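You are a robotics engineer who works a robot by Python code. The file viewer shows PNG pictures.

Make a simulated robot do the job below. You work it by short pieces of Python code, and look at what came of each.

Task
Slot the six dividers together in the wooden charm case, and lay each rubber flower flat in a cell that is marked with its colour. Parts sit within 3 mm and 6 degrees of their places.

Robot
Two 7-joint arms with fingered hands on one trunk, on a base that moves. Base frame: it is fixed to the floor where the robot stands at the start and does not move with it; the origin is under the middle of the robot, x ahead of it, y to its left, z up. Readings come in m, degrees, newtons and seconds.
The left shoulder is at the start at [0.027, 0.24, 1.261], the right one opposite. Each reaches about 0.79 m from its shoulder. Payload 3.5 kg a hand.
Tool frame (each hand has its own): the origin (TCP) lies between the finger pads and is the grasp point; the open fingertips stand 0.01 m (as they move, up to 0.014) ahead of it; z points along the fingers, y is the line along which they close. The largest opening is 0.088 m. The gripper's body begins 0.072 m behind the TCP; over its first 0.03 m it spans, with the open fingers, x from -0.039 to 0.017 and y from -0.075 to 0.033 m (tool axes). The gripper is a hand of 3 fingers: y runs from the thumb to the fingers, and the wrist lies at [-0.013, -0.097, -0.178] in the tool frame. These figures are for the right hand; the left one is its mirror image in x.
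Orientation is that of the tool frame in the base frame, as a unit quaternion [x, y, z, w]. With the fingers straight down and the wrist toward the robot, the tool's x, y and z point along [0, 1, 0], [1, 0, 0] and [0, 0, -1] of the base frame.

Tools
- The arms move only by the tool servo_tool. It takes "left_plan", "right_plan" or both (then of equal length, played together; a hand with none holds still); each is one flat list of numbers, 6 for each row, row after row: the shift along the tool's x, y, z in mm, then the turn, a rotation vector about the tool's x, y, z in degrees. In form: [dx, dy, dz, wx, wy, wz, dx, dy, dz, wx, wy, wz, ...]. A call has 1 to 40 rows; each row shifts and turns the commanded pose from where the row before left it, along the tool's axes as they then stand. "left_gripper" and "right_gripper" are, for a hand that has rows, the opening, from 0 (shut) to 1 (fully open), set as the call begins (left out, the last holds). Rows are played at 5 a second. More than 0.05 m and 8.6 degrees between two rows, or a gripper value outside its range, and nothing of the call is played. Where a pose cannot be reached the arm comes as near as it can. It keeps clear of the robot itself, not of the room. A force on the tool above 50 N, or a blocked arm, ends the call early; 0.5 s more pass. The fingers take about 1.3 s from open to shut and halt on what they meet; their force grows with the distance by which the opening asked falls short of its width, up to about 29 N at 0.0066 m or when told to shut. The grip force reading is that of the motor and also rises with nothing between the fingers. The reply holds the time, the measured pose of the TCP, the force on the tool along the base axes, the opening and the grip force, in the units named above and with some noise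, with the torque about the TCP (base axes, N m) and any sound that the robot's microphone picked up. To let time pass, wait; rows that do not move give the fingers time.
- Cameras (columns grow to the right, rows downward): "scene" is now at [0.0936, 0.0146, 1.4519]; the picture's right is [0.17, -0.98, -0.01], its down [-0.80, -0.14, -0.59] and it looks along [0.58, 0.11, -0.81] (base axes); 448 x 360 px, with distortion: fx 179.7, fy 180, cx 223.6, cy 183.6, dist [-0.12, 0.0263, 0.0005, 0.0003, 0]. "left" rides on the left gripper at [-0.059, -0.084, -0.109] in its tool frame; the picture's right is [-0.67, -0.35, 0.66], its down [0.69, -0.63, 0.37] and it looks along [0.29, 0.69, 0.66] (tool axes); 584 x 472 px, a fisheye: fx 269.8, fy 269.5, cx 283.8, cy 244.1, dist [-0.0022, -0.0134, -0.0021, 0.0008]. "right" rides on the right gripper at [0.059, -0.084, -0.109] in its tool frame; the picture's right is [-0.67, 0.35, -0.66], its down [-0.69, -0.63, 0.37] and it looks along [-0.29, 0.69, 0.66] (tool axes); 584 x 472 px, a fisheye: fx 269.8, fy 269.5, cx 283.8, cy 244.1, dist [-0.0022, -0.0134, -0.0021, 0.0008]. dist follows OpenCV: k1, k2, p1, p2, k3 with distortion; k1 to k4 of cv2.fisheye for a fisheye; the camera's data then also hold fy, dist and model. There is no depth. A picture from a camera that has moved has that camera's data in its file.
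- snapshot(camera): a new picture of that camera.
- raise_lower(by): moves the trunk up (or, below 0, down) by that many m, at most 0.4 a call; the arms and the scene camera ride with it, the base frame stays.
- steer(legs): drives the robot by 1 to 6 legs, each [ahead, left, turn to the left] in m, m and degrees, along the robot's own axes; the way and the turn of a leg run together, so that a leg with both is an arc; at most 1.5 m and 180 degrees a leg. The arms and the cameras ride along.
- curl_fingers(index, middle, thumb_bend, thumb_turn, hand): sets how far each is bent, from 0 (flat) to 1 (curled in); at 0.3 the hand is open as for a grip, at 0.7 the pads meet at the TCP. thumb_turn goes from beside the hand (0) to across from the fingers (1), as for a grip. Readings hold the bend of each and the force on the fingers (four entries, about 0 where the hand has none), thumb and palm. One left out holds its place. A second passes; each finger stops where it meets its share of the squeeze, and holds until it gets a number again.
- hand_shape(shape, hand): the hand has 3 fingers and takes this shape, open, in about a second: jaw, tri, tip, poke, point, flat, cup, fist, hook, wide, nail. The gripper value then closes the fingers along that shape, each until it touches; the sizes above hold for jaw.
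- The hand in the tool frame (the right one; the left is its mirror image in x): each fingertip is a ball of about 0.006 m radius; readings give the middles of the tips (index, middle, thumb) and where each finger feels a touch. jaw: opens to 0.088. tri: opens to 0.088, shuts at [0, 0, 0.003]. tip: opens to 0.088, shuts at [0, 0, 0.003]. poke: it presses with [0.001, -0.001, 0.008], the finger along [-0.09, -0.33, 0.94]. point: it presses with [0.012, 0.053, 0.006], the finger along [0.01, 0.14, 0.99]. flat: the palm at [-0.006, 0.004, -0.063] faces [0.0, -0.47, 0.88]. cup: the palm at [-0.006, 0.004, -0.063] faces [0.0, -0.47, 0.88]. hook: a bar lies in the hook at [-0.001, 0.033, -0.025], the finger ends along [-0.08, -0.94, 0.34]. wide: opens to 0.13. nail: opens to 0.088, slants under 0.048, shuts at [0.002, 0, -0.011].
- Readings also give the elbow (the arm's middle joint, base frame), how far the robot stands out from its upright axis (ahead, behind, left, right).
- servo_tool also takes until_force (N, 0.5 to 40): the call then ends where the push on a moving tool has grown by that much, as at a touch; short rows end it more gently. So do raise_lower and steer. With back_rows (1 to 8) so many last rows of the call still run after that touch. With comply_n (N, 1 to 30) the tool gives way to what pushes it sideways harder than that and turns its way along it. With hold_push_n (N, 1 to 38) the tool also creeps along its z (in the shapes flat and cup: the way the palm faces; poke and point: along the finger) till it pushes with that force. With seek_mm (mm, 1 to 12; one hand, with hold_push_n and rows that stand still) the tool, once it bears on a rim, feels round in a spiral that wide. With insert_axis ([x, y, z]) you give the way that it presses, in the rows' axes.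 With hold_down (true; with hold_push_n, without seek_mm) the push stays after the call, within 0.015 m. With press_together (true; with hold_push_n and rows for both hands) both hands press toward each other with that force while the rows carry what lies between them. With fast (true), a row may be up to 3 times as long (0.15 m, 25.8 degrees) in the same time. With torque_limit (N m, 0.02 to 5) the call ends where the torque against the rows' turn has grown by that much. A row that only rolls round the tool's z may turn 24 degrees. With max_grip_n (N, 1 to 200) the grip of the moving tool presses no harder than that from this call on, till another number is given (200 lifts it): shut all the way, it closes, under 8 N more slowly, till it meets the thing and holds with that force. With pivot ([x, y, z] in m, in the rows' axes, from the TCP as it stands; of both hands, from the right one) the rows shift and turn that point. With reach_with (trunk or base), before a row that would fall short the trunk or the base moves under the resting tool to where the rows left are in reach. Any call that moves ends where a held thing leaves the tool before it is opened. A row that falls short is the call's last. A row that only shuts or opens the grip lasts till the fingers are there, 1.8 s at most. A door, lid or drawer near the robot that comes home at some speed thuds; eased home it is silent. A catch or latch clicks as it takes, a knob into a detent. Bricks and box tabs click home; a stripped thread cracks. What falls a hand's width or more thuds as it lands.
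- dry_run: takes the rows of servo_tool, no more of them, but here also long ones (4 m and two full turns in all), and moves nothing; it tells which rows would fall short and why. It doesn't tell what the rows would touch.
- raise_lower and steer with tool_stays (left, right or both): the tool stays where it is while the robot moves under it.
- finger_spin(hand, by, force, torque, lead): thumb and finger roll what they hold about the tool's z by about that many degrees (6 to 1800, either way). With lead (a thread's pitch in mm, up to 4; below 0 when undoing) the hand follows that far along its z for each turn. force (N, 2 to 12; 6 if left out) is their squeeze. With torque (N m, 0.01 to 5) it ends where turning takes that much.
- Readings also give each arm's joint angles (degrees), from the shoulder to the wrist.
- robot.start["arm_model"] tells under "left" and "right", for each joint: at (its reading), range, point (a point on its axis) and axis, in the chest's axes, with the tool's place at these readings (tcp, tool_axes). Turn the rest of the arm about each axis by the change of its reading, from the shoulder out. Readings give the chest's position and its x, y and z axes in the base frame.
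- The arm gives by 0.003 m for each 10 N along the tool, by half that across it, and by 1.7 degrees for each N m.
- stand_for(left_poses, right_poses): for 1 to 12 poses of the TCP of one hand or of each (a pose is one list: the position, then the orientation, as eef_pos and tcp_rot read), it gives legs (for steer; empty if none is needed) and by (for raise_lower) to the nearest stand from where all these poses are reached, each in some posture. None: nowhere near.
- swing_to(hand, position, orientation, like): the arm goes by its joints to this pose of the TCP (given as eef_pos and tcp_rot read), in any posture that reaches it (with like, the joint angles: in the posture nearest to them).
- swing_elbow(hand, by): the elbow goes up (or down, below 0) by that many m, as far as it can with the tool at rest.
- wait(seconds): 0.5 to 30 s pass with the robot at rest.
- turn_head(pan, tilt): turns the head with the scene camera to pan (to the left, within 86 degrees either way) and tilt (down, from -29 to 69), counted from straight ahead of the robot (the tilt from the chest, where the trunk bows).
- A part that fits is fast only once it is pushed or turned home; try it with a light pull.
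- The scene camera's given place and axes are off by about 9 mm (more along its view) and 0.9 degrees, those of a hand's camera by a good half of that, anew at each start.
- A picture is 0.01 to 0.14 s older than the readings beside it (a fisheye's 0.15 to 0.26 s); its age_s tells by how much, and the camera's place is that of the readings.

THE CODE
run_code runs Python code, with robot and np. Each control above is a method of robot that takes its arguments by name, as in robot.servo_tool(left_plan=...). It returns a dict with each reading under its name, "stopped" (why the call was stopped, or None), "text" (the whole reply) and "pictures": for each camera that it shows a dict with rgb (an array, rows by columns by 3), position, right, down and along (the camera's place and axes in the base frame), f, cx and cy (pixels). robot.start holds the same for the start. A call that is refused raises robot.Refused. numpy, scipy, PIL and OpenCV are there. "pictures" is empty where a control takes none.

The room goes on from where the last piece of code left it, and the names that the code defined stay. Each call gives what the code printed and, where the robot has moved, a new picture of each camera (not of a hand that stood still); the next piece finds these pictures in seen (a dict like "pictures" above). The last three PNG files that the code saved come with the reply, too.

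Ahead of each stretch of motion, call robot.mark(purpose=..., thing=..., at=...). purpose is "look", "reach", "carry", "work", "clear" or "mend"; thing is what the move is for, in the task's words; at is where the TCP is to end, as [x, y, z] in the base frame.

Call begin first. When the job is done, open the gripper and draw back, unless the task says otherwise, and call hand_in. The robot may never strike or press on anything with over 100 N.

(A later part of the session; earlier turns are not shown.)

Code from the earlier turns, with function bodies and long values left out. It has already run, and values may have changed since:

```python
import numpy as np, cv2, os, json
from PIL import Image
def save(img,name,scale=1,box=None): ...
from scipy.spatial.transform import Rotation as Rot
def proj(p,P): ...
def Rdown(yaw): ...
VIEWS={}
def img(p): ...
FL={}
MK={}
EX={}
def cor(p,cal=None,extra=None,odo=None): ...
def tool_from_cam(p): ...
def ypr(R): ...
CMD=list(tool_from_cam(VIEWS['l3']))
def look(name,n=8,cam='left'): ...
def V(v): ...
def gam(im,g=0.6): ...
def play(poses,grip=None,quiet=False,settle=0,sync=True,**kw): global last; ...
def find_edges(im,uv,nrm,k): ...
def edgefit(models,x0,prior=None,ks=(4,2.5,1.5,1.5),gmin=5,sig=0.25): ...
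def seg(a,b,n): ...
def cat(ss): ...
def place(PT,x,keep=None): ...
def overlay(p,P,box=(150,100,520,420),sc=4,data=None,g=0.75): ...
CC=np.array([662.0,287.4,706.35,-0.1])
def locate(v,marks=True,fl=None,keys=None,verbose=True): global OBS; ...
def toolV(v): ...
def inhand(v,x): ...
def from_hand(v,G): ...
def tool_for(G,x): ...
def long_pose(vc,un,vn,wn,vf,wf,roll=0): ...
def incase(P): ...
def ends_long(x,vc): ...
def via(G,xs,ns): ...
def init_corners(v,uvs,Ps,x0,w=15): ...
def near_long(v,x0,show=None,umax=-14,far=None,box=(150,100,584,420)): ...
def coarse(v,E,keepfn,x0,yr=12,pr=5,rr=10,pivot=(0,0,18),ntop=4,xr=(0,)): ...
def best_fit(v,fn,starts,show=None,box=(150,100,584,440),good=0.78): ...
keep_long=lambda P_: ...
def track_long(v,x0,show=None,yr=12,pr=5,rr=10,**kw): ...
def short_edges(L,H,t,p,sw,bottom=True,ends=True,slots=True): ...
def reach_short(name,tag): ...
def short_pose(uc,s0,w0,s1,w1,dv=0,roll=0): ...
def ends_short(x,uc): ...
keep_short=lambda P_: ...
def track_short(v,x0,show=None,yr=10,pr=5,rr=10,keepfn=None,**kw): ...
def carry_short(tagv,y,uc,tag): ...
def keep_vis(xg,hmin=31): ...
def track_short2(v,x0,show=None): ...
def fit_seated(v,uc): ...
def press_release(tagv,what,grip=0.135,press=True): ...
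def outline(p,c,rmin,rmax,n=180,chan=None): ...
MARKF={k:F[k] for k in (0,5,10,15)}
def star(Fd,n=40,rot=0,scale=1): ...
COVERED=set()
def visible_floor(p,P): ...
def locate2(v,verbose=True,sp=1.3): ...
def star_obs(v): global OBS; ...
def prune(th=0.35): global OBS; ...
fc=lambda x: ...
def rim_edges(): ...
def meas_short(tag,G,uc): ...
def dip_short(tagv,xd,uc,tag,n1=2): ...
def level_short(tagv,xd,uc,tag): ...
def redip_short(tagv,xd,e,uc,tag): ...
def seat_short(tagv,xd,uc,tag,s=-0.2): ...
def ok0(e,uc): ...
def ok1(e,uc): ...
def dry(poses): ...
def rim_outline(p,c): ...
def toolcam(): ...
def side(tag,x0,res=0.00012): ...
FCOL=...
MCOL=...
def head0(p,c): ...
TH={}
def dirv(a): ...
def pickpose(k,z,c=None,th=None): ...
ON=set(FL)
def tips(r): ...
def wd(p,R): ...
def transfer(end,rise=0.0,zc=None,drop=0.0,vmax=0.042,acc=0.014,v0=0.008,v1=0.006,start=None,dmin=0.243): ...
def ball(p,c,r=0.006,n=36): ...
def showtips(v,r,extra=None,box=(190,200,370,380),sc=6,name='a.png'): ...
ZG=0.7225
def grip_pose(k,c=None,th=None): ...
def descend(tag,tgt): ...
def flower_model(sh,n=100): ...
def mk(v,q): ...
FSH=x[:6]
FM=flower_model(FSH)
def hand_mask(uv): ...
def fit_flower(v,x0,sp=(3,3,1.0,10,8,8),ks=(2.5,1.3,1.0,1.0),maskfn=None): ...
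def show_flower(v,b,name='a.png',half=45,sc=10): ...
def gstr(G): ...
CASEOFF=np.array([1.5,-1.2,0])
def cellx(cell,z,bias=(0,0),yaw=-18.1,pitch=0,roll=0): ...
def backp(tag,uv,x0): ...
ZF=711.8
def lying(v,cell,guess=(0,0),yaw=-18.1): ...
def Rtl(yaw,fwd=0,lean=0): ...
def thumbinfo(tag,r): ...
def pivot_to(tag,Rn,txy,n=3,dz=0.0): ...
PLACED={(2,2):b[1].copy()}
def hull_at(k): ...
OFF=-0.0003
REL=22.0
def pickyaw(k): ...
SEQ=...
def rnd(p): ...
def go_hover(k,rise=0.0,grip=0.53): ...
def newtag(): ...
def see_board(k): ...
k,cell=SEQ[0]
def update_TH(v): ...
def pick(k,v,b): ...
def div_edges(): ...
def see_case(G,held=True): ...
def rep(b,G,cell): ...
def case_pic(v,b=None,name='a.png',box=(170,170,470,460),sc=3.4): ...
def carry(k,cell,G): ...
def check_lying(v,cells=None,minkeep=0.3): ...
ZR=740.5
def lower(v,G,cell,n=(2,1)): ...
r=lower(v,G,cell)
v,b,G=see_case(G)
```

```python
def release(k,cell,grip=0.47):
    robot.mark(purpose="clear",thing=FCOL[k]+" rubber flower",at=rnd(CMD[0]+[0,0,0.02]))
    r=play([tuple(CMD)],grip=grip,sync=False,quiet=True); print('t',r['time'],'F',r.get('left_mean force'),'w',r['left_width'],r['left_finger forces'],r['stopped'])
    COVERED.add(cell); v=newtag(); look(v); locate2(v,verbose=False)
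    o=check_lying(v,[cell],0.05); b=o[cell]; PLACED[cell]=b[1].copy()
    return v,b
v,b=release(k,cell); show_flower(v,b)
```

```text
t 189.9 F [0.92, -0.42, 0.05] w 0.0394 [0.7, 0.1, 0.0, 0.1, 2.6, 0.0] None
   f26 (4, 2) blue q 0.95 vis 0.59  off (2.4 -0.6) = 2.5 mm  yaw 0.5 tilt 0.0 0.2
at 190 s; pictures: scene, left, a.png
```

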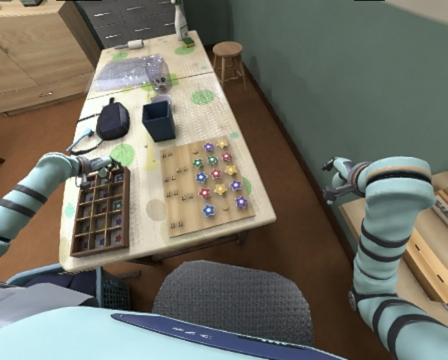

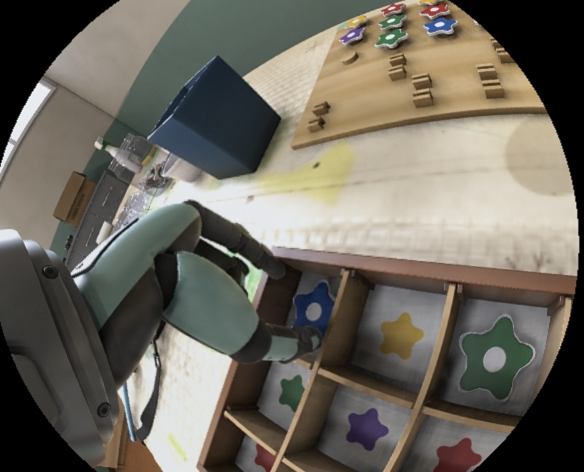

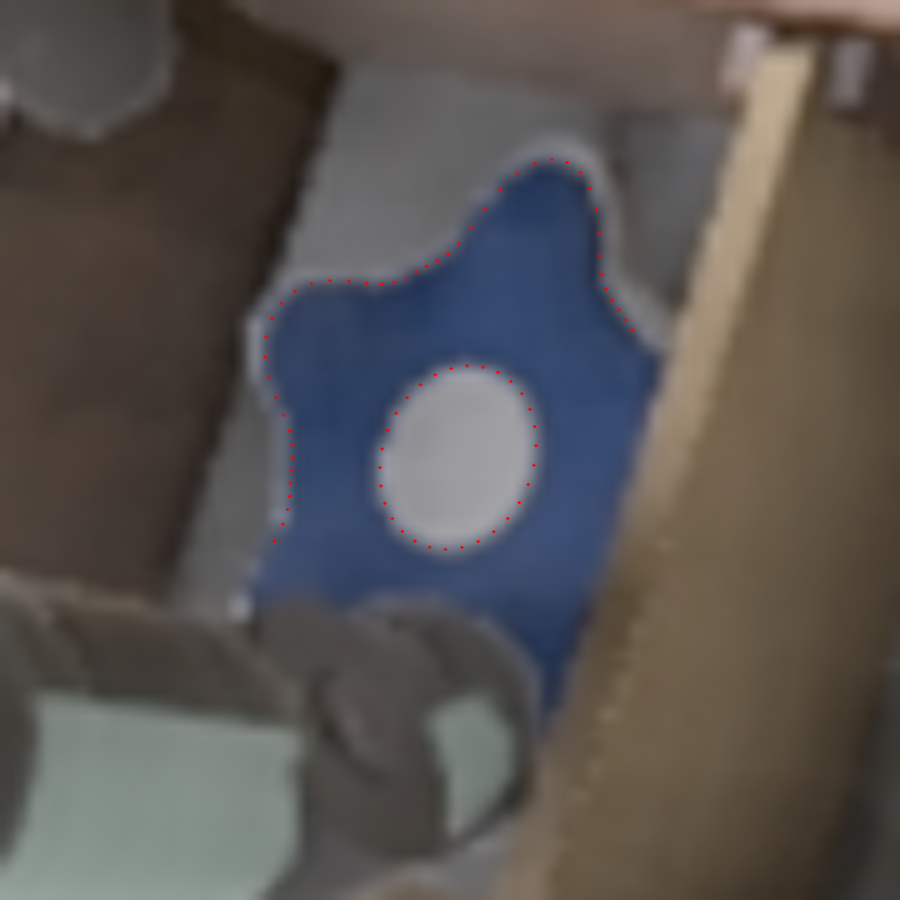

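```python
def pick(k,v,b):
    c=b[1][:3]*1e-3; th=b[1][3]-REL; th=pickyaw(k)+((th-pickyaw(k)+36)%72-36)
    tg=grip_pose(k,c,th)
    r=play(descend(v,tg),grip=0.53,settle=2,sync=False,quiet=True)
    v2=newtag(); look(v2); locate(v2,marks=False,fl=list(ON),verbose=False)
    b2=fit_flower(v2,b[1],sp=(2,2,0.3,5,1,1)); G=inhand(v2,b2[1]); e=G[0]*1e3-np.array([OFF*1e3,-0.6,ZG*1e3-721.7])
    print(v2,'t',r['time'],'q',round(b2[0],2),'flower off in tool axes',e.round(1))
    CMD[:]=toolV(v2); assert np.abs(e).max()<3 and b2[0]>0.6,'too far off'
    if abs(e[0])>1.0 or abs(e[1])>1.8 or abs(e[2])>1.2:
        r=play([(CMD[0]+CMD[1]@e*1e-3,CMD[1])],sync=False,quiet=True); G=(G[0]-e*1e-3,G[1])
    r=play([tuple(CMD)],grip=0.0,max_grip_n=6,sync=False,quiet=True)
    print('t',r['time'],'w',r['left_width'],r.get('left_touch'),r['left_finger forces'])
    assert 0.03<r['left_width']<0.041,'bad grip'
    return G,r
CASEOFF=np.array([-3.,-5,0])
def fetch(n,vprev):
    global k,cell,G,v,b,r
    k,cell=SEQ[n]; CMD[:]=tool_from_cam(VIEWS[vprev])
    r=go_hover(k,rise=0.016,grip=None)
    v,b=see_board(k); assert b[0]>0.6
    G,r=pick(k,v,b)
    r=carry(k,cell,G); assert not r['stopped'] and r['left_width']>0.028
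    v,b,G=see_case(G); rep(b,G,cell); check_lying(v); case_pic(v,b)
fetch(1,v)
```

```text
t 193.7 act [ 759.  -131.1  746.5] [-42.17  -0.52   0.18] err [ 0.5 -0.1  0.5] rd-act [-1.   0.5  1.3] F [-0.7, 0.4, 0.0] w 0.0414 g 0.1 stop None
f27 n 9 extra [-0.95 -2.18  1.32 -0.05  0.09 -0.02] rms 0.07
f27 flower 0.98 [-0.21 -0.03  0.22 -0.29 -0.11  0.02]
f28 t 194.9 q 0.92 flower off in tool axes [ 0.1  1.4 -0.2]
t 196.2 w 0.0355 [[0.0005, 0.02, 0.0035], None, [0.0021, -0.0194, 0.0025]] [3.1, 0.1, 0.0, 0.0, 2.8, 0.0]
t 200.4 w 0.0344 [[0.0011, 0.0193, 0.0038], None, [0.0023, -0.0201, 0.0017]] [4.7, 0.0, 0.0, 0.0, 4.5, 0.1] None
f29 markpts 261 extra [ 3.    1.26 -0.32  0.04 -0.05  0.62] med 0.12
q 0.94 flower-cell [  3.7   4.6 755.6  -0.1  -0.9   1.1] in hand [1.9 0.5 0.5]
   f29 (2, 2) green q 0.98 vis 0.93  off (1.4 1.5) = 2.0 mm  yaw -2.6 tilt -0.1 -1.2
   f29 (4, 2) blue q 0.96 vis 0.81  off (2.6 -1.0) = 2.8 mm  yaw 0.4 tilt 0.7 -1.0
at 200 s; pictures: scene, left, a.png
```

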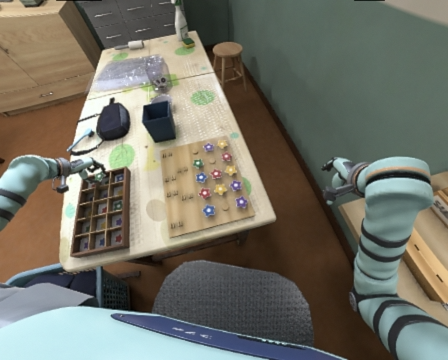

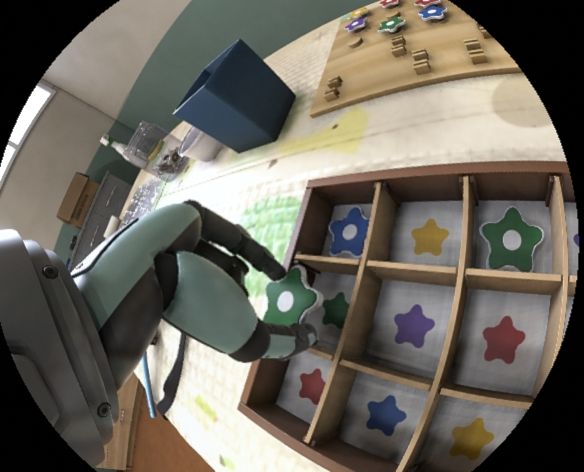

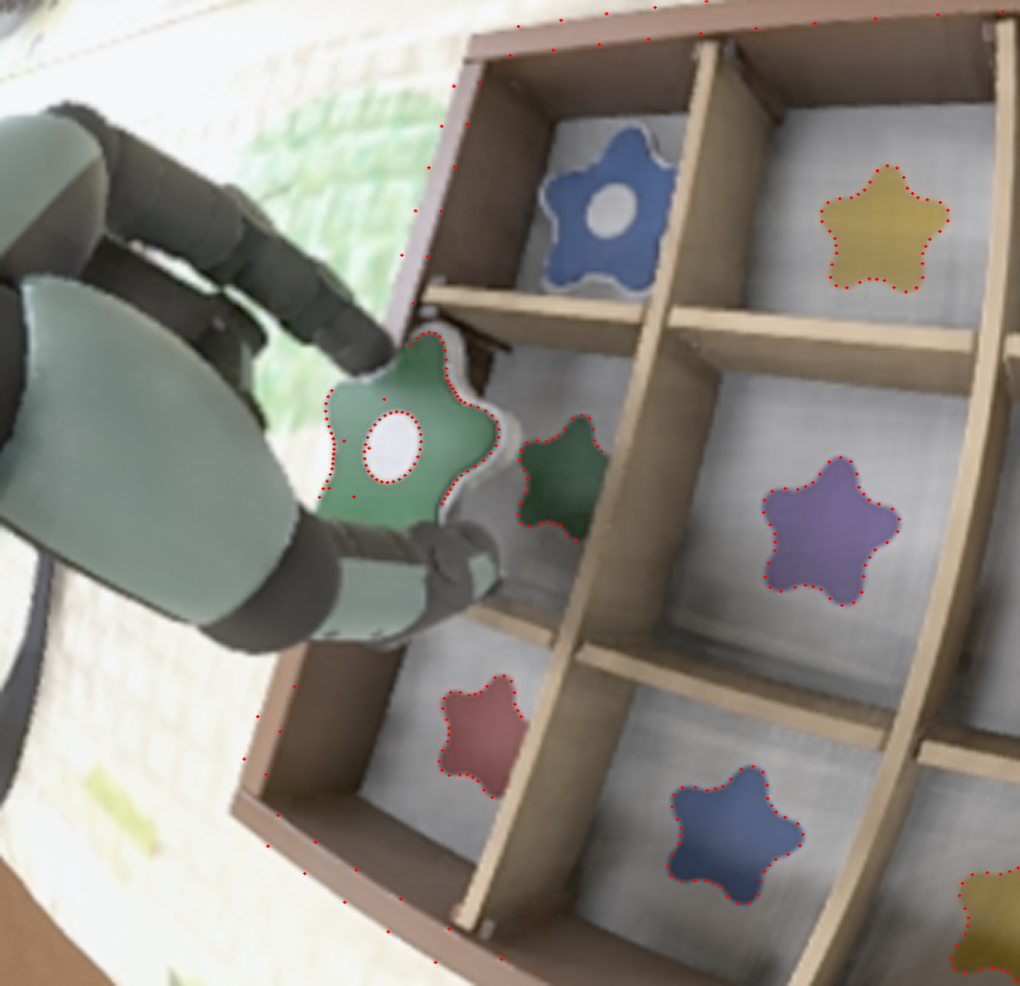

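```python
CASEOFF=np.array([-8.,-12,0]); ZR=742.0; BIAS=np.array([-0.4,0.1]); DROPS=[]
def lower(v,G,cell,n=(2,1)):
    CMD[:]=toolV(v); x=from_hand(v,G); zmid=max(x[2]-7,ZR+2.5)
    ps=via(G,[cellx(cell,zmid,BIAS),cellx(cell,ZR,BIAS)],n)
    r=play(ps,settle=2,sync=False,quiet=True); print('t',r['time'],'F',r.get('left_mean force'),r.get('left_touch'),r['left_finger forces'],r['stopped'])
    return r
def lay():
    global G,v,b,r
    r=lower(v,G,cell); v,b,G=see_case(G); rep(b,G,cell)
    for it in range(2):
        d=b[1]-cellx(cell,ZR,BIAS)
        if np.hypot(d[0],d[1])<1.0 and abs(d[3])<2.5 and max(abs(d[4]),abs(d[5]))<2.5 and abs(d[2])<1.8: break
        CMD[:]=toolV(v); r=play(via(G,[cellx(cell,ZR,BIAS)],[1]),settle=2,sync=False,quiet=True); v,b,G=see_case(G); rep(b,G,cell)
    d=b[1]-cellx(cell,ZR,BIAS); assert b[0]>0.6 and np.hypot(d[0],d[1])<1.6 and abs(d[3])<4,'not centred'
    pre=b[1]-cellx(cell,0); tch=r.get('left_touch'); Rt=toolV(v)[1]
    v,b=release(k,cell,0.455); post=b[1]-cellx(cell,0); s=Rt.T@np.array([*(post-pre)[:2],0])
    DROPS.append((cell,pre.round(1),post.round(1),(G[0]*1e3).round(1),tch)); print('shift',(post-pre)[[0,1,3]].round(1),'tool axes',s[:2].round(1))
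    show_flower(v,b,'b.png',half=60,sc=6)
lay()
```

```text
t 201.5 F [0.04, 0.08, -0.5] [[0.0017, 0.0199, 0.0035], None, [0.0021, -0.0199, 0.0026]] [4.6, 0.0, 0.1, 0.1, 4.5, 0.1] None
f30 markpts 234 extra [ 3.16  0.85 -0.61  0.03  0.02  0.55] med 0.13
q 0.75 flower-cell [  0.3  -1.8 741.8   0.4  -1.4   1.7] in hand [2.1 0.6 0.4]
f31 markpts 251 extra [ 3.22 -0.31 -0.92  0.04 -0.06  0.54] med 0.13
q 0.75 flower-cell [  0.4  -0.4 741.4   0.3   0.    0.1] in hand [2.1 0.6 0.5]
t 203.0 F [0.0, 0.28, -0.14] w 0.0378 [0.0, 0.0, 0.1, 0.0, 0.3, 0.0] None
   f32 (4, 1) green q 0.21 vis 0.58  off (-0.4 -0.6) = 0.7 mm  yaw 9.8 tilt 2.5 -0.9
shift [-0.8 -0.2  9.5] tool axes [-0.6 -0.5]
at 203 s; pictures: scene, left, b.png
```

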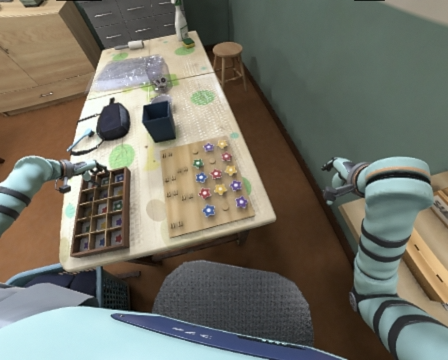

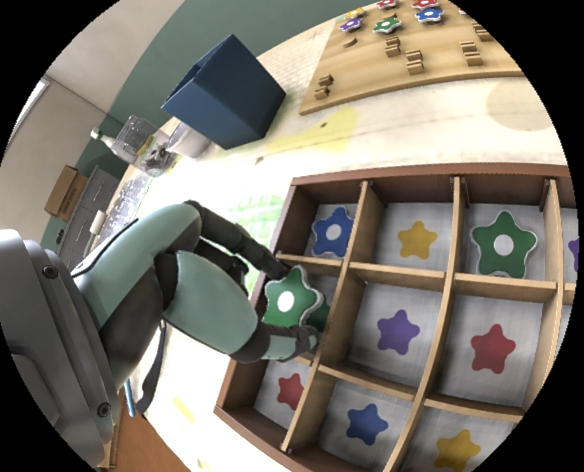

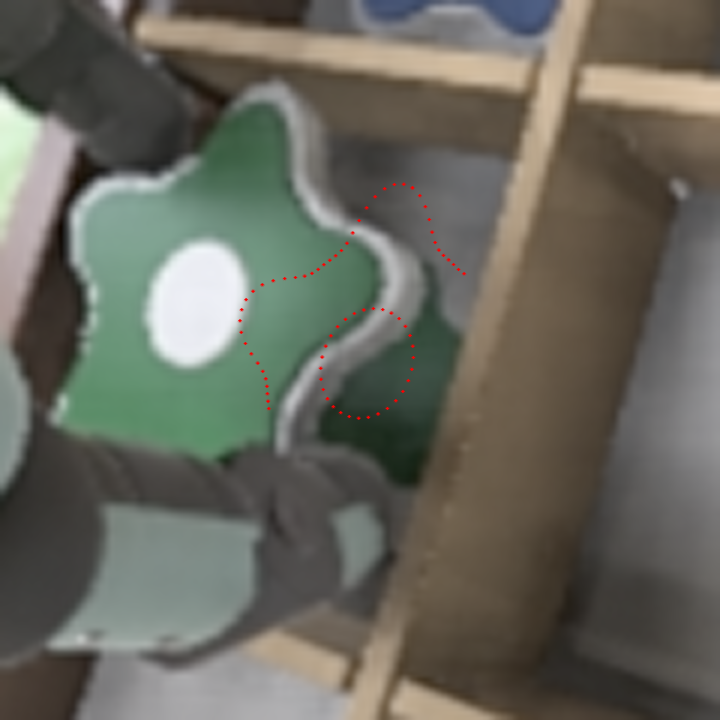

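```python
DROPS.pop()
s=robot.snapshot(camera='left'); print(s['text'][:300]); print({a:s[a] for a in s if a!='pictures' and a!='text'})
v=newtag(); look(v); locate2(v); save(gam(img(V(v)),0.6),'a.png',scale=6,box=(230,240,380,390))
```

```text
taken
{'stopped': None, 'taken': ''}
f33 markpts 232 extra [ 2.98  0.08 -0.16  0.07 -0.07  0.51] med 0.13
at 203 s; pictures: a.png
```

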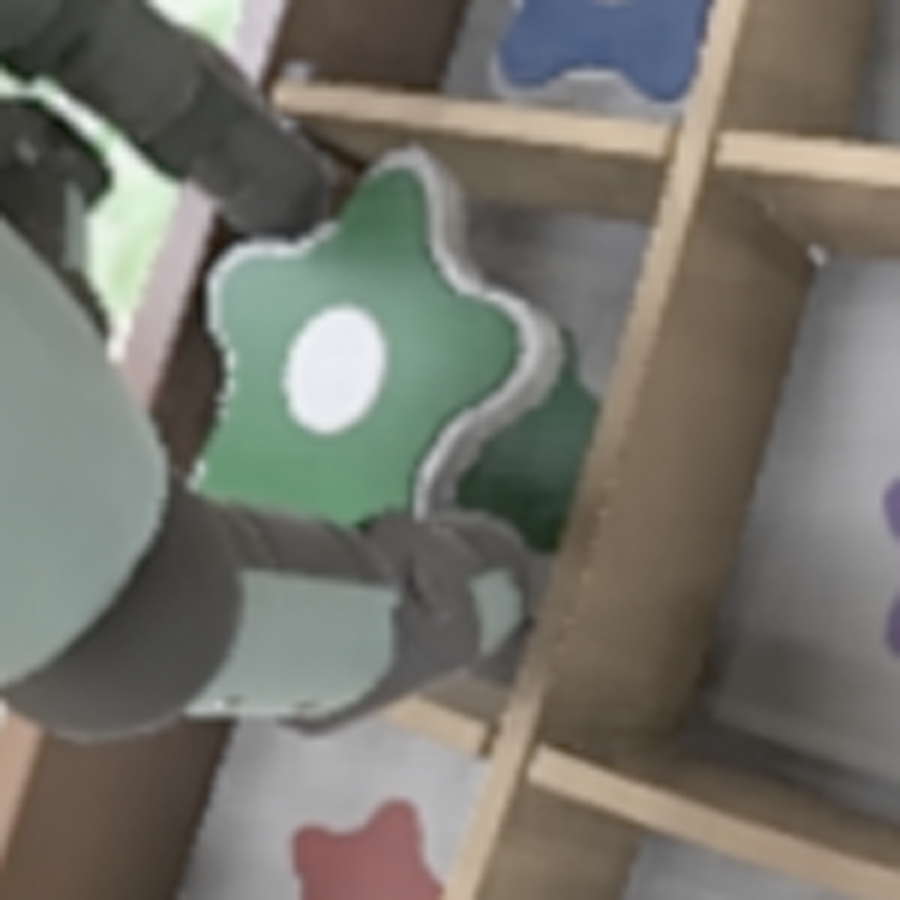

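```python
COVERED.discard(cell); PLACED.pop(cell)
b=fit_flower(v,from_hand(v,G),sp=(3,3,1.0,10,8,8)); G=inhand(v,b[1]); rep(b,G,cell)
pre=b[1]-cellx(cell,0); assert np.hypot(*pre[:2])<1.6 and np.abs(pre[3:]).max()<4
def release(k,cell,grip=0.49):
    robot.mark(purpose="clear",thing=FCOL[k]+" rubber flower",at=rnd(CMD[0]+[0,0,0.02]))
    r=play([tuple(CMD)],grip=grip,settle=2,sync=False,quiet=True); print('t',r['time'],'F',r.get('left_mean force'),'w',r['left_width'],r['left_finger forces'],r['stopped'])
    COVERED.add(cell); v=newtag(); look(v); locate2(v,verbose=False)
    o=check_lying(v,[cell],0.05); b=o[cell]; PLACED[cell]=b[1].copy()
    return v,b
v,b=release(k,cell,0.495); show_flower(v,b,'b.png',half=60,sc=6)
```

```text
q 0.8 flower-cell [  0.1  -0.2 742.    0.4   0.2   0.6] in hand [2.  0.6 0.6]
t 204.2 F [0.95, -0.36, 0.2] w 0.0422 [0.0, 0.0, 0.0, 0.2, 2.5, 0.0] None
   f34 (4, 1) green q 0.87 vis 0.55  off (0.9 0.7) = 1.1 mm  yaw -2.1 tilt 0.1 -0.4
at 204 s; pictures: scene, left, b.png
```

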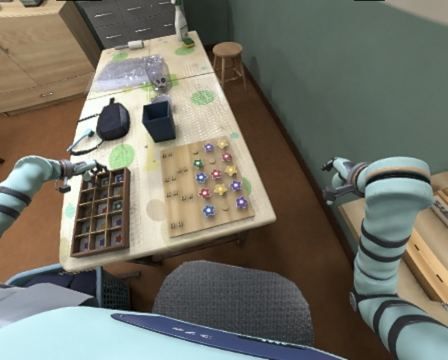

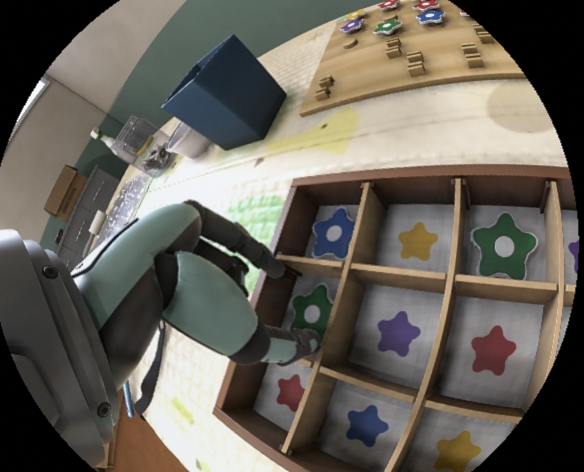

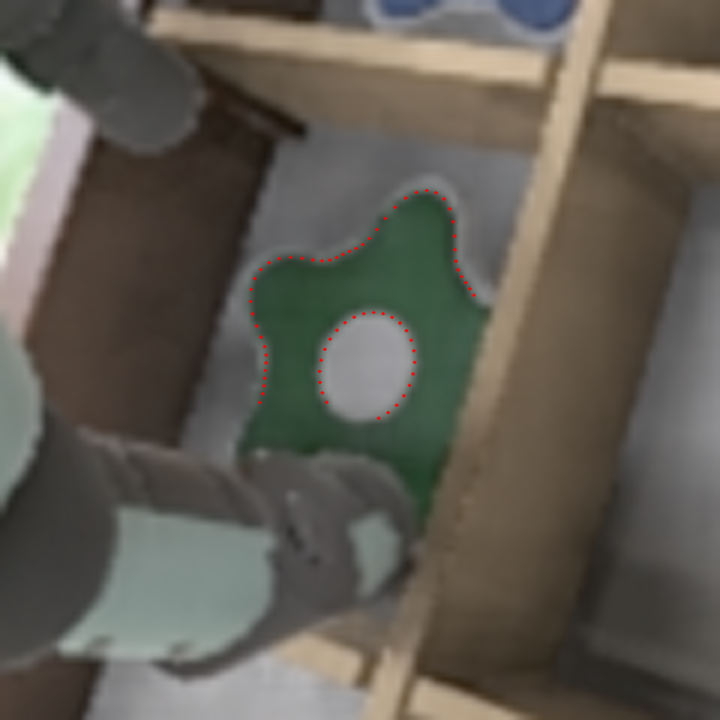

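```python
ZR=742.7; BIAS=np.array([-0.5,0.0]); GR=0.485
def lay():
    global G,v,b,r
    r=lower(v,G,cell); v,b,G=see_case(G); rep(b,G,cell)
    for it in range(2):
        d=b[1]-cellx(cell,ZR,BIAS)
        if np.hypot(d[0],d[1])<1.15 and abs(d[3])<2.5 and max(abs(d[4]),abs(d[5]))<2.8 and -1.5<d[2]<2.5: break
        CMD[:]=toolV(v); r=play(via(G,[cellx(cell,ZR,BIAS)],[1]),settle=2,sync=False,quiet=True); v,b,G=see_case(G); rep(b,G,cell)
    d=b[1]-cellx(cell,ZR,BIAS); assert b[0]>0.55 and np.hypot(d[0],d[1])<1.6 and abs(d[3])<4,'not centred'
    pre=b[1]-cellx(cell,0); tch=r.get('left_touch'); Rt=toolV(v)[1]
    v,b=release(k,cell,GR); post=b[1]-cellx(cell,0); s=Rt.T@np.array([*(post-pre)[:2],0])
    DROPS.append((cell,pre.round(1),post.round(1),(G[0]*1e3).round(1),tch)); print('shift',(post-pre)[[0,1,3]].round(1),'tool axes',s[:2].round(1))
    show_flower(v,b,'b.png',half=60,sc=6)
fetch(2,v); lay()
```

```text
t 208.8 act [ 760.2 -186.6  741.8] [-39.04   0.18   0.3 ] err [ 0.7 -0.4 -4.2] rd-act [ 0.8  0.3 -0.2] F [0.2, 0.0, 0.0] w 0.0439 g 0.1 stop None
f35 n 5 extra [-0.69 -2.39 -0.15 -0.05 -0.12  0.06] rms 0.05
f35 flower 0.91 [-0.16 -0.08  0.04  0.16  0.16  0.22]
f36 t 210.1 q 0.93 flower off in tool axes [0.3 1.5 0.2]
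t 211.2 w 0.0358 [[0.0006, 0.0193, 0.0035], None, [0.0015, -0.0204, 0.0018]] [3.3, 0.1, 0.0, 0.0, 3.1, 0.0]
t 216.0 w 0.0342 [[0.001, 0.0187, 0.003], None, [0.0005, -0.0198, 0.0021]] [4.9, 0.0, 0.0, 0.0, 4.6, 0.0] None
f37 markpts 206 extra [ 0.62 -4.29 -2.3   0.08  0.54  0.78] med 0.38
q 0.88 flower-cell [ -0.6  -4.9 747.2   1.2   1.1  -0.2] in hand [2.3 0.2 0.9]
   f37 (2, 2) green q 0.88 vis 0.80  off (-2.4 -5.3) = 5.8 mm  yaw -2.5 tilt 1.0 -0.4
   f37 (4, 2) blue q 0.76 vis 0.54  off (-3.2 -5.8) = 6.6 mm  yaw -0.8 tilt 2.4 -3.5
   f37 (4, 1) green q 0.86 vis 0.58  off (-5.2 -5.6) = 7.6 mm  yaw -1.4 tilt 3.2 -1.3
t 217.1 F [0.1, -0.3, -0.17] [[0.0008, 0.0183, 0.0039], None, [0.0007, -0.0202, 0.0023]] [4.8, 0.0, 0.0, 0.0, 4.5, 0.1] None
f38 markpts 208 extra [ 3.84  1.81  0.51 -0.17 -0.16  0.49] med 0.14
q 0.87 flower-cell [  2.7   5.  746.4  -0.7  -0.3   0.5] in hand [2.4 0.3 0.8]
f39 markpts 206 extra [ 0.9  -1.45  2.59  0.95  0.73  0.48] med 0.33
q 0.8 flower-cell [ -4.5  -0.5 744.5   0.9  -0.6   1.7] in hand [2.6 0.4 0.9]
f40 markpts 201 extra [-0.87 -1.65 -0.21  0.16 -0.    0.3 ] med 0.25
q 0.78 flower-cell [ -1.   -2.8 739.7  -0.4  -1.3  -0.6] in hand [2.7 0.5 1. ]
Traceback (most recent call last):
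  File "code124", line 15, in <module>
    fetch(2,v); lay()
                ~~~^^
  File "code124", line 10, in lay
    d=b[1]-cellx(cell,ZR,BIAS); assert b[0]>0.55 and np.hypot(d[0],d[1])<1.6 and abs(d[3])<4,'not centred'
                                       ^^^^^^^^^^^^^^^^^^^^^^^^^^^^^^^^^^^^^^^^^^^^^^^^^^^^^
AssertionError: not centred
at 219 s; pictures: scene, left, a.png
```

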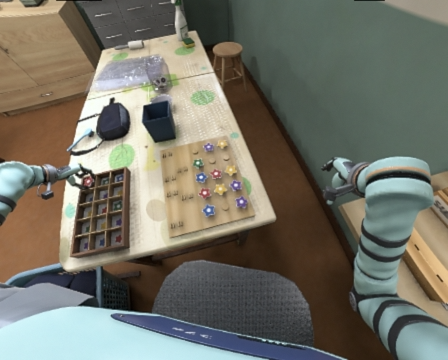

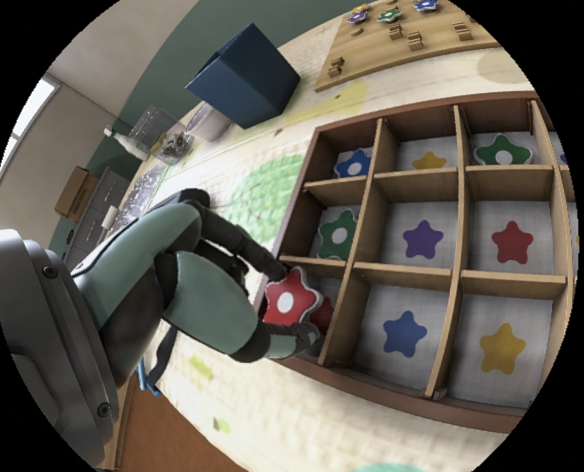

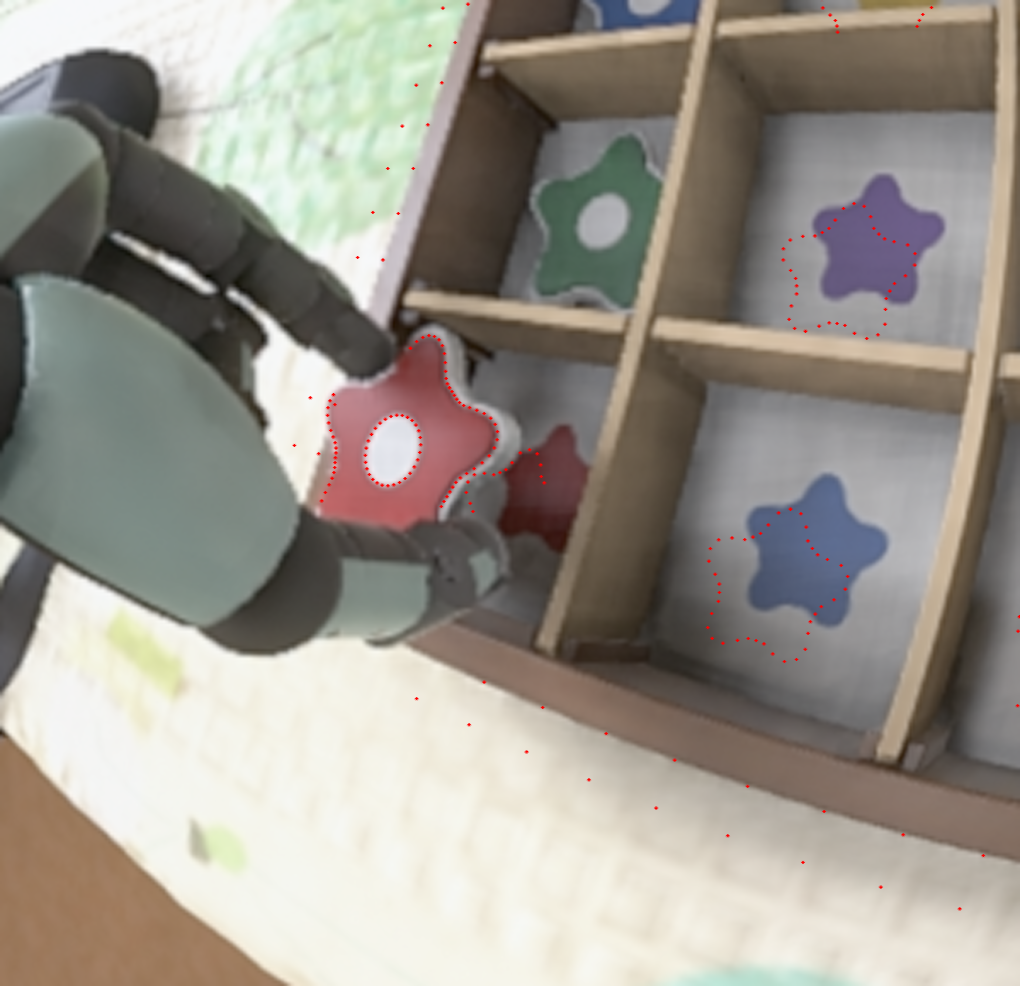

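```python
good=['f24','f25','f26','f29','f30','f31','f33','f34','f38']
C0=np.array([CC[0],CC[1],0])*1e-3
def e_of(v,w):
    c=np.asarray(cor(VIEWS[v])['position']); Q=Rot.from_euler('z',w[3],degrees=True).as_matrix()
    return np.concatenate([(Q@(c-C0)+C0-c)*1e3+w[:3],[0,0,w[3]]])
def w_of(v):
    e=EX[v]; w=np.array([0,0,0,e[5]]); w[:3]=e[:3]-e_of(v,w)[:3]; return w
Wg=np.array([w_of(a) for a in good]); print(Wg.round(2)); WCASE=np.median(Wg,0); print(WCASE)
def held_mask(uv): return np.hypot((uv[:,0]-290)/40,(uv[:,1]-300)/42)<1
RIM=place(rim_edges(),[CC[0],CC[1],CC[2],CC[3],0,0]); DIV=place(div_edges(),[CC[0],CC[1],CC[2],CC[3],0,0])
REF={}
def locate2(v,verbose=True,held=True,useflowers=True):
    e0=e_of(v,WCASE); p0=cor(VIEWS[v],extra=e0)
    def free(P):
        uv=proj(p0,P); return ~hand_mask(uv)&~(held_mask(uv)&held)&(np.hypot(uv[:,0]-283.8,uv[:,1]-244.1)<280)&(uv[:,1]<464)
    Ps,Ts=star(MARKF); parts=[(Ps*1e-3+MK[q],Ts) for q in MK if q not in COVERED]+([place(flower_model(FSH,50),REF[q]) for q in REF] if useflowers else [])
    PP=np.concatenate([a for a,_ in parts]+[np.zeros((0,3))]); TT_=np.concatenate([a for _,a in parts]+[np.zeros((0,3))])
    if len(PP): keep=visible_floor(p0,PP)&free(PP); PP,TT_=PP[keep],TT_[keep]
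    kr=free(RIM[0]); kd=free(DIV[0])
    pf=lambda e:cor(VIEWS[v],extra=e); pr=lambda e:(e-e0)/np.array([1.2]*3+[.15]*3)
    ms=[(pf,lambda e:(RIM[0][kr],RIM[1][kr]))]+([(pf,lambda e:(PP,TT_))] if len(PP)>10 else [])
    if len(PP)<100: ms.append((pf,lambda e:(DIV[0][kd],DIV[1][kd])))
    allP=np.concatenate([RIM[0][kr],DIV[0][kd],PP]); allT=np.concatenate([RIM[1][kr],DIV[1][kd],TT_])
    def score(e,tol):
        p=pf(e); uv=proj(p,allP); t=proj(p,allP+allT*1e-4)-uv; t/=np.linalg.norm(t,axis=1)[:,None]
        off,g=find_edges(img(p),uv,np.stack([-t[:,1],t[:,0]],1),2.0); return ((np.abs(off)<tol)&(g>6)).mean()
    st=[e0+np.array([a,b_,c,0,0,0]) for a in (-3,-1.5,0,1.5,3) for b_ in (-3,-1.5,0,1.5,3) for c in (-1.5,0,1.5)]
    st.sort(key=lambda e:-score(e,1.2)); best=None
    for s in st[:3]:
        e,sd,m,data=edgefit(ms,s,prior=pr,ks=(3,2,1.5),sig=0.4,gmin=8); q=score(e,0.8)
        if best is None or q>best[0]: best=(q,e,m)
    q,e,m=best; EX[v]=e
    if verbose: print(v,'floorpts',len(PP),'extra-prior',(e-e0).round(2),'med %.2f inl %.2f'%(m,q))
    assert m<0.24 and q>0.5,'case fit is poor'
import time; t0=time.time()
for a in ['f31','f37','f38','f39','f40']: locate2(a)
print(time.time()-t0)
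b=fit_flower(v,from_hand(v,G),sp=(3,3,0.4,10,8,8)); G=inhand(v,b[1]); rep(b,G,cell); check_lying(v); case_pic(v,b)
```

```text
[[ 2.8   0.28 -1.58  0.5 ]
 [ 2.79  0.79 -0.02  0.66]
 [ 2.58  0.23 -0.39  0.7 ]
 [ 3.09  1.19 -0.32  0.62]
 [ 3.19  0.8  -0.61  0.55]
 [ 3.29 -0.39 -0.92  0.54]
 [ 3.04  0.   -0.16  0.51]
 [ 3.47 -0.44 -0.22  0.68]
 [ 4.41  1.78  0.51  0.49]]
[ 3.08874421  0.28015094 -0.31943729  0.54769078]
f31 floorpts 212 extra-prior [ 0.27 -0.76 -0.55  0.07 -0.03 -0.01] med 0.12 inl 0.99
f37 floorpts 198 extra-prior [ 1.06  3.38 -0.69 -0.09 -0.16 -0.19] med 0.15 inl 0.98
f38 floorpts 186 extra-prior [ 1.42  1.49  0.83 -0.17 -0.15 -0.06] med 0.14 inl 0.98
f39 floorpts 183 extra-prior [ 1.58  1.18 -0.72  0.12 -0.18 -0.39] med 0.15 inl 0.98
f40 floorpts 180 extra-prior [ 1.74  0.87  0.74 -0.19 -0.07 -0.08] med 0.14 inl 0.98
3.281766891479492
q 0.78 flower-cell [  4.3  -0.3 740.5  -0.2  -1.5  -0.9] in hand [2.7 0.6 1. ]
   f40 (2, 2) green q 0.90 vis 0.59  off (1.4 1.1) = 1.8 mm  yaw -3.3 tilt 0.1 -1.9
   f40 (4, 2) blue q 0.84 vis 0.54  off (2.7 -1.3) = 3.0 mm  yaw -0.9 tilt -0.0 -2.3
   f40 (4, 1) green q 0.86 vis 0.72  off (1.0 0.3) = 1.0 mm  yaw -2.4 tilt 0.4 -1.3
at 219 s; pictures: a.png
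```

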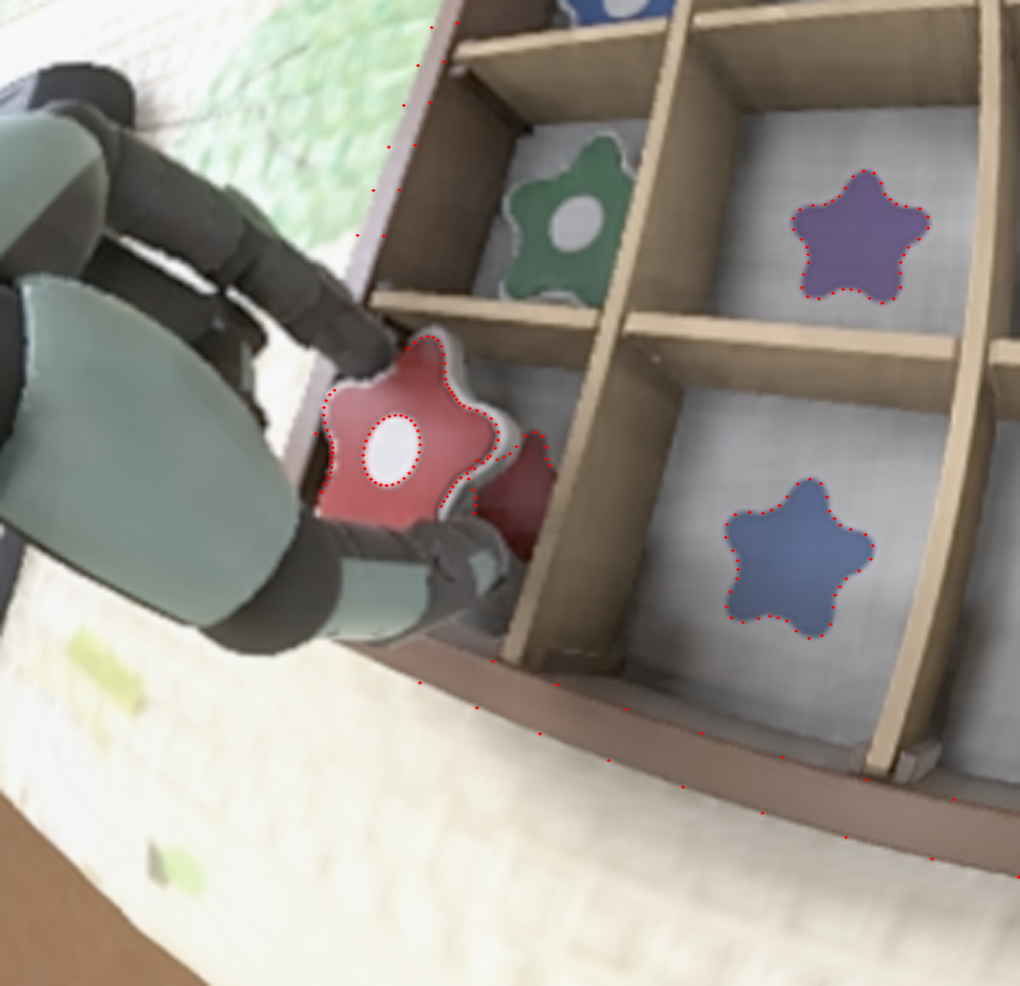

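```python
def lay(first=True):
    global G,v,b,r
    if first: r=lower(v,G,cell); v,b,G=see_case(G); rep(b,G,cell)
    for it in range(2):
        d=b[1]-cellx(cell,ZR,BIAS)
        if np.hypot(d[0],d[1])<1.15 and abs(d[3])<2.5 and max(abs(d[4]),abs(d[5]))<2.8 and -1.5<d[2]<2.5: break
        CMD[:]=toolV(v); r=play(via(G,[cellx(cell,ZR,BIAS)],[1]),settle=2,sync=False,quiet=True); v,b,G=see_case(G); rep(b,G,cell)
    d=b[1]-cellx(cell,ZR,BIAS); assert b[0]>0.55 and np.hypot(d[0],d[1])<1.6 and abs(d[3])<4,'not centred'
    pre=b[1]-cellx(cell,0); tch=r.get('left_touch'); Rt=toolV(v)[1]
    v,b=release(k,cell,GR); post=b[1]-cellx(cell,0); s=Rt.T@np.array([*(post-pre)[:2],0])
    DROPS.append((cell,pre.round(1),post.round(1),(G[0]*1e3).round(1),tch)); print('shift',(post-pre)[[0,1,3]].round(1),'tool axes',s[:2].round(1),tch)
    show_flower(v,b,'b.png',half=60,sc=6)
BIAS=np.array([0.,0.3]); lay(False)
```

```text
f41 floorpts 183 extra-prior [ 1.31  1.88 -0.11 -0.   -0.23 -0.06] med 0.14 inl 0.97
q 0.8 flower-cell [ -0.2   0.5 742.2  -0.1   0.1   0.1] in hand [2.8 0.7 1.2]
t 221.4 F [0.74, -0.32, 0.18] w 0.0422 [0.0, 0.1, 0.0, 0.0, 1.4, 0.0] None
   f42 (4, 0) red q 0.99 vis 0.53  off (-0.0 0.1) = 0.1 mm  yaw -1.5 tilt 1.0 0.3
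shift [ 0.2 -0.4 -1.4] tool axes [-0.2  0.4] [[0.0009, 0.0188, 0.0035], None, [0.0, -0.0192, 0.0026]]
at 221 s; pictures: scene, left, b.png
```

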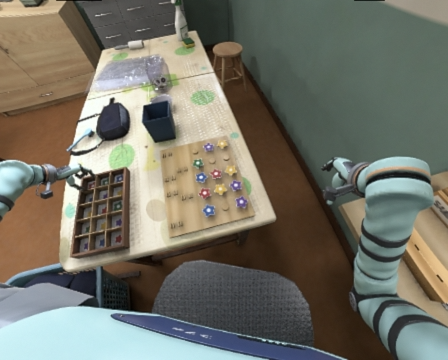

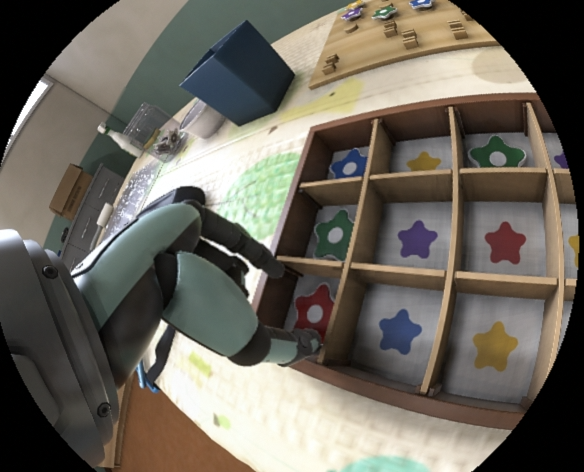

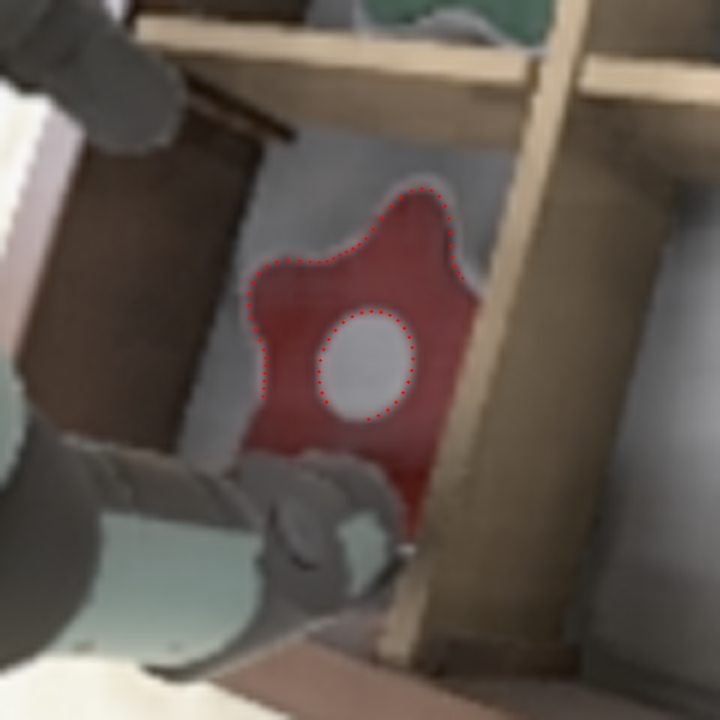

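```python
CASEOFF=np.array([-5.5,-5.,0]); BIAS=np.array([-0.3,0.1]); WCASE=WCASE+[0.5,0.6,0,-0.05]
def go_hover(k,rise=0.0,grip=0.53):
    hv=pickpose(k,0.748); hv=(hv[0]+[0.0005,0.002,0],hv[1])
    robot.mark(purpose="reach",thing=FCOL[k]+" rubber flower",at=rnd(pickpose(k,ZG)[0]))
    ps=transfer(hv,rise=rise,zc=0.763); dry(ps+[pickpose(k,ZG)])
    return play(ps,grip=grip,settle=2)
def carry(k,cell,G):
    ON.discard(k)
    robot.mark(purpose="carry",thing=FCOL[k]+" rubber flower",at=rnd(tool_for(G,cellx(cell,742.5,(-3,0)))[0]))
    hv=tool_for(G,cellx(cell,756,CASEOFF)); yaw=ypr(hv[1])[0]; hv=(hv[0],Rdown(yaw))
    ps=transfer(hv,rise=0.014,zc=0.764,v0=0.005); dry(ps)
    r=play(ps,settle=2,quiet=True); print('t',r['time'],'w',r['left_width'],r.get('left_touch'),r['left_finger forces'],r['stopped'])
    return r
MEAS={}
_cl=check_lying
def check_lying(v,cells=None,minkeep=0.3):
    o=_cl(v,cells,minkeep)
    for q,bb in o.items():
        if bb[0]>0.7: MEAS.setdefault(q,{})[v]=bb
    return o
fetch(3,v); lay()
```

```text
t 225.7 act [ 825.  -123.9  746.5] [-28.1   -0.2    0.24] err [ 1.6  3.9 -1.5] rd-act [ 0.  -1.1  0.7] F [0.0, -0.2, 0.3] w 0.0421 g 0.1 stop None
f43 n 5 extra [ 0.18 -4.7   1.11 -0.1  -0.06  0.04] rms 0.04
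f43 flower 0.95 [-0.13 -0.1  -0.09 -0.08  0.03 -0.19]
f44 t 227.0 q 0.97 flower off in tool axes [-2.1  0.1 -1.2]
t 228.6 w 0.0355 [[0.0009, 0.0188, 0.0029], None, [0.0021, -0.0212, 0.0021]] [3.6, 0.0, 0.0, 0.1, 3.5, 0.0]
t 232.4 w 0.0337 [[0.0012, 0.0184, 0.0032], None, [0.0021, -0.0211, 0.0017]] [5.6, 0.0, 0.1, 0.1, 5.3, 0.1] None
f45 floorpts 264 extra-prior [ 2.25  1.07 -0.77  0.01 -0.05 -0.31] med 0.13 inl 0.98
q 0.8 flower-cell [  0.2  -0.3 756.6  -0.4  -2.2   2.2] in hand [ 2.2 -0.1  0.7]
   f45 (2, 2) green q 0.98 vis 0.99  off (1.7 1.5) = 2.3 mm  yaw -2.9 tilt -0.3 -1.0
   f45 (4, 2) blue q 0.87 vis 0.46  off (2.6 -0.7) = 2.7 mm  yaw 3.2 tilt -5.0 2.5
   f45 (4, 1) green q 0.56 vis 0.35  off (0.6 1.6) = 1.7 mm  yaw -5.5 tilt -0.8 -0.3
t 234.3 F [-0.06, 0.1, -0.2] [[0.0006, 0.0185, 0.0024], None, [0.0029, -0.0201, 0.0022]] [5.2, 0.0, 0.0, 0.1, 5.1, 0.0] None
f46 floorpts 239 extra-prior [ 0.1  -0.64  0.05  0.11  0.   -0.3 ] med 0.13 inl 0.97
q 0.77 flower-cell [  0.9  -0.1 741.5   2.2   0.8   0.3] in hand [2.1 0.5 0.5]
f47 floorpts 246 extra-prior [ 2.36 -0.67 -0.39  0.16  0.02 -0.17] med 0.12 inl 0.98
q 0.74 flower-cell [ -0.    0.2 743.2  -1.9  -0.4   0.1] in hand [2.6 0.1 0.4]
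t 236.9 F [0.15, 0.04, -0.02] w 0.0418 [0.0, 0.0, 0.1, 0.0, 0.6, 0.0] None
   f48 (3, 1) purple q 0.99 vis 0.52  off (0.3 0.2) = 0.3 mm  yaw -3.1 tilt 0.4 0.3
shift [ 0.3 -0.  -1.2] tool axes [0.2 0.3] [[0.0015, 0.0197, 0.0026], None, [0.0011, -0.0197, 0.0026]]
at 237 s; pictures: scene, left, a.png, b.png
```

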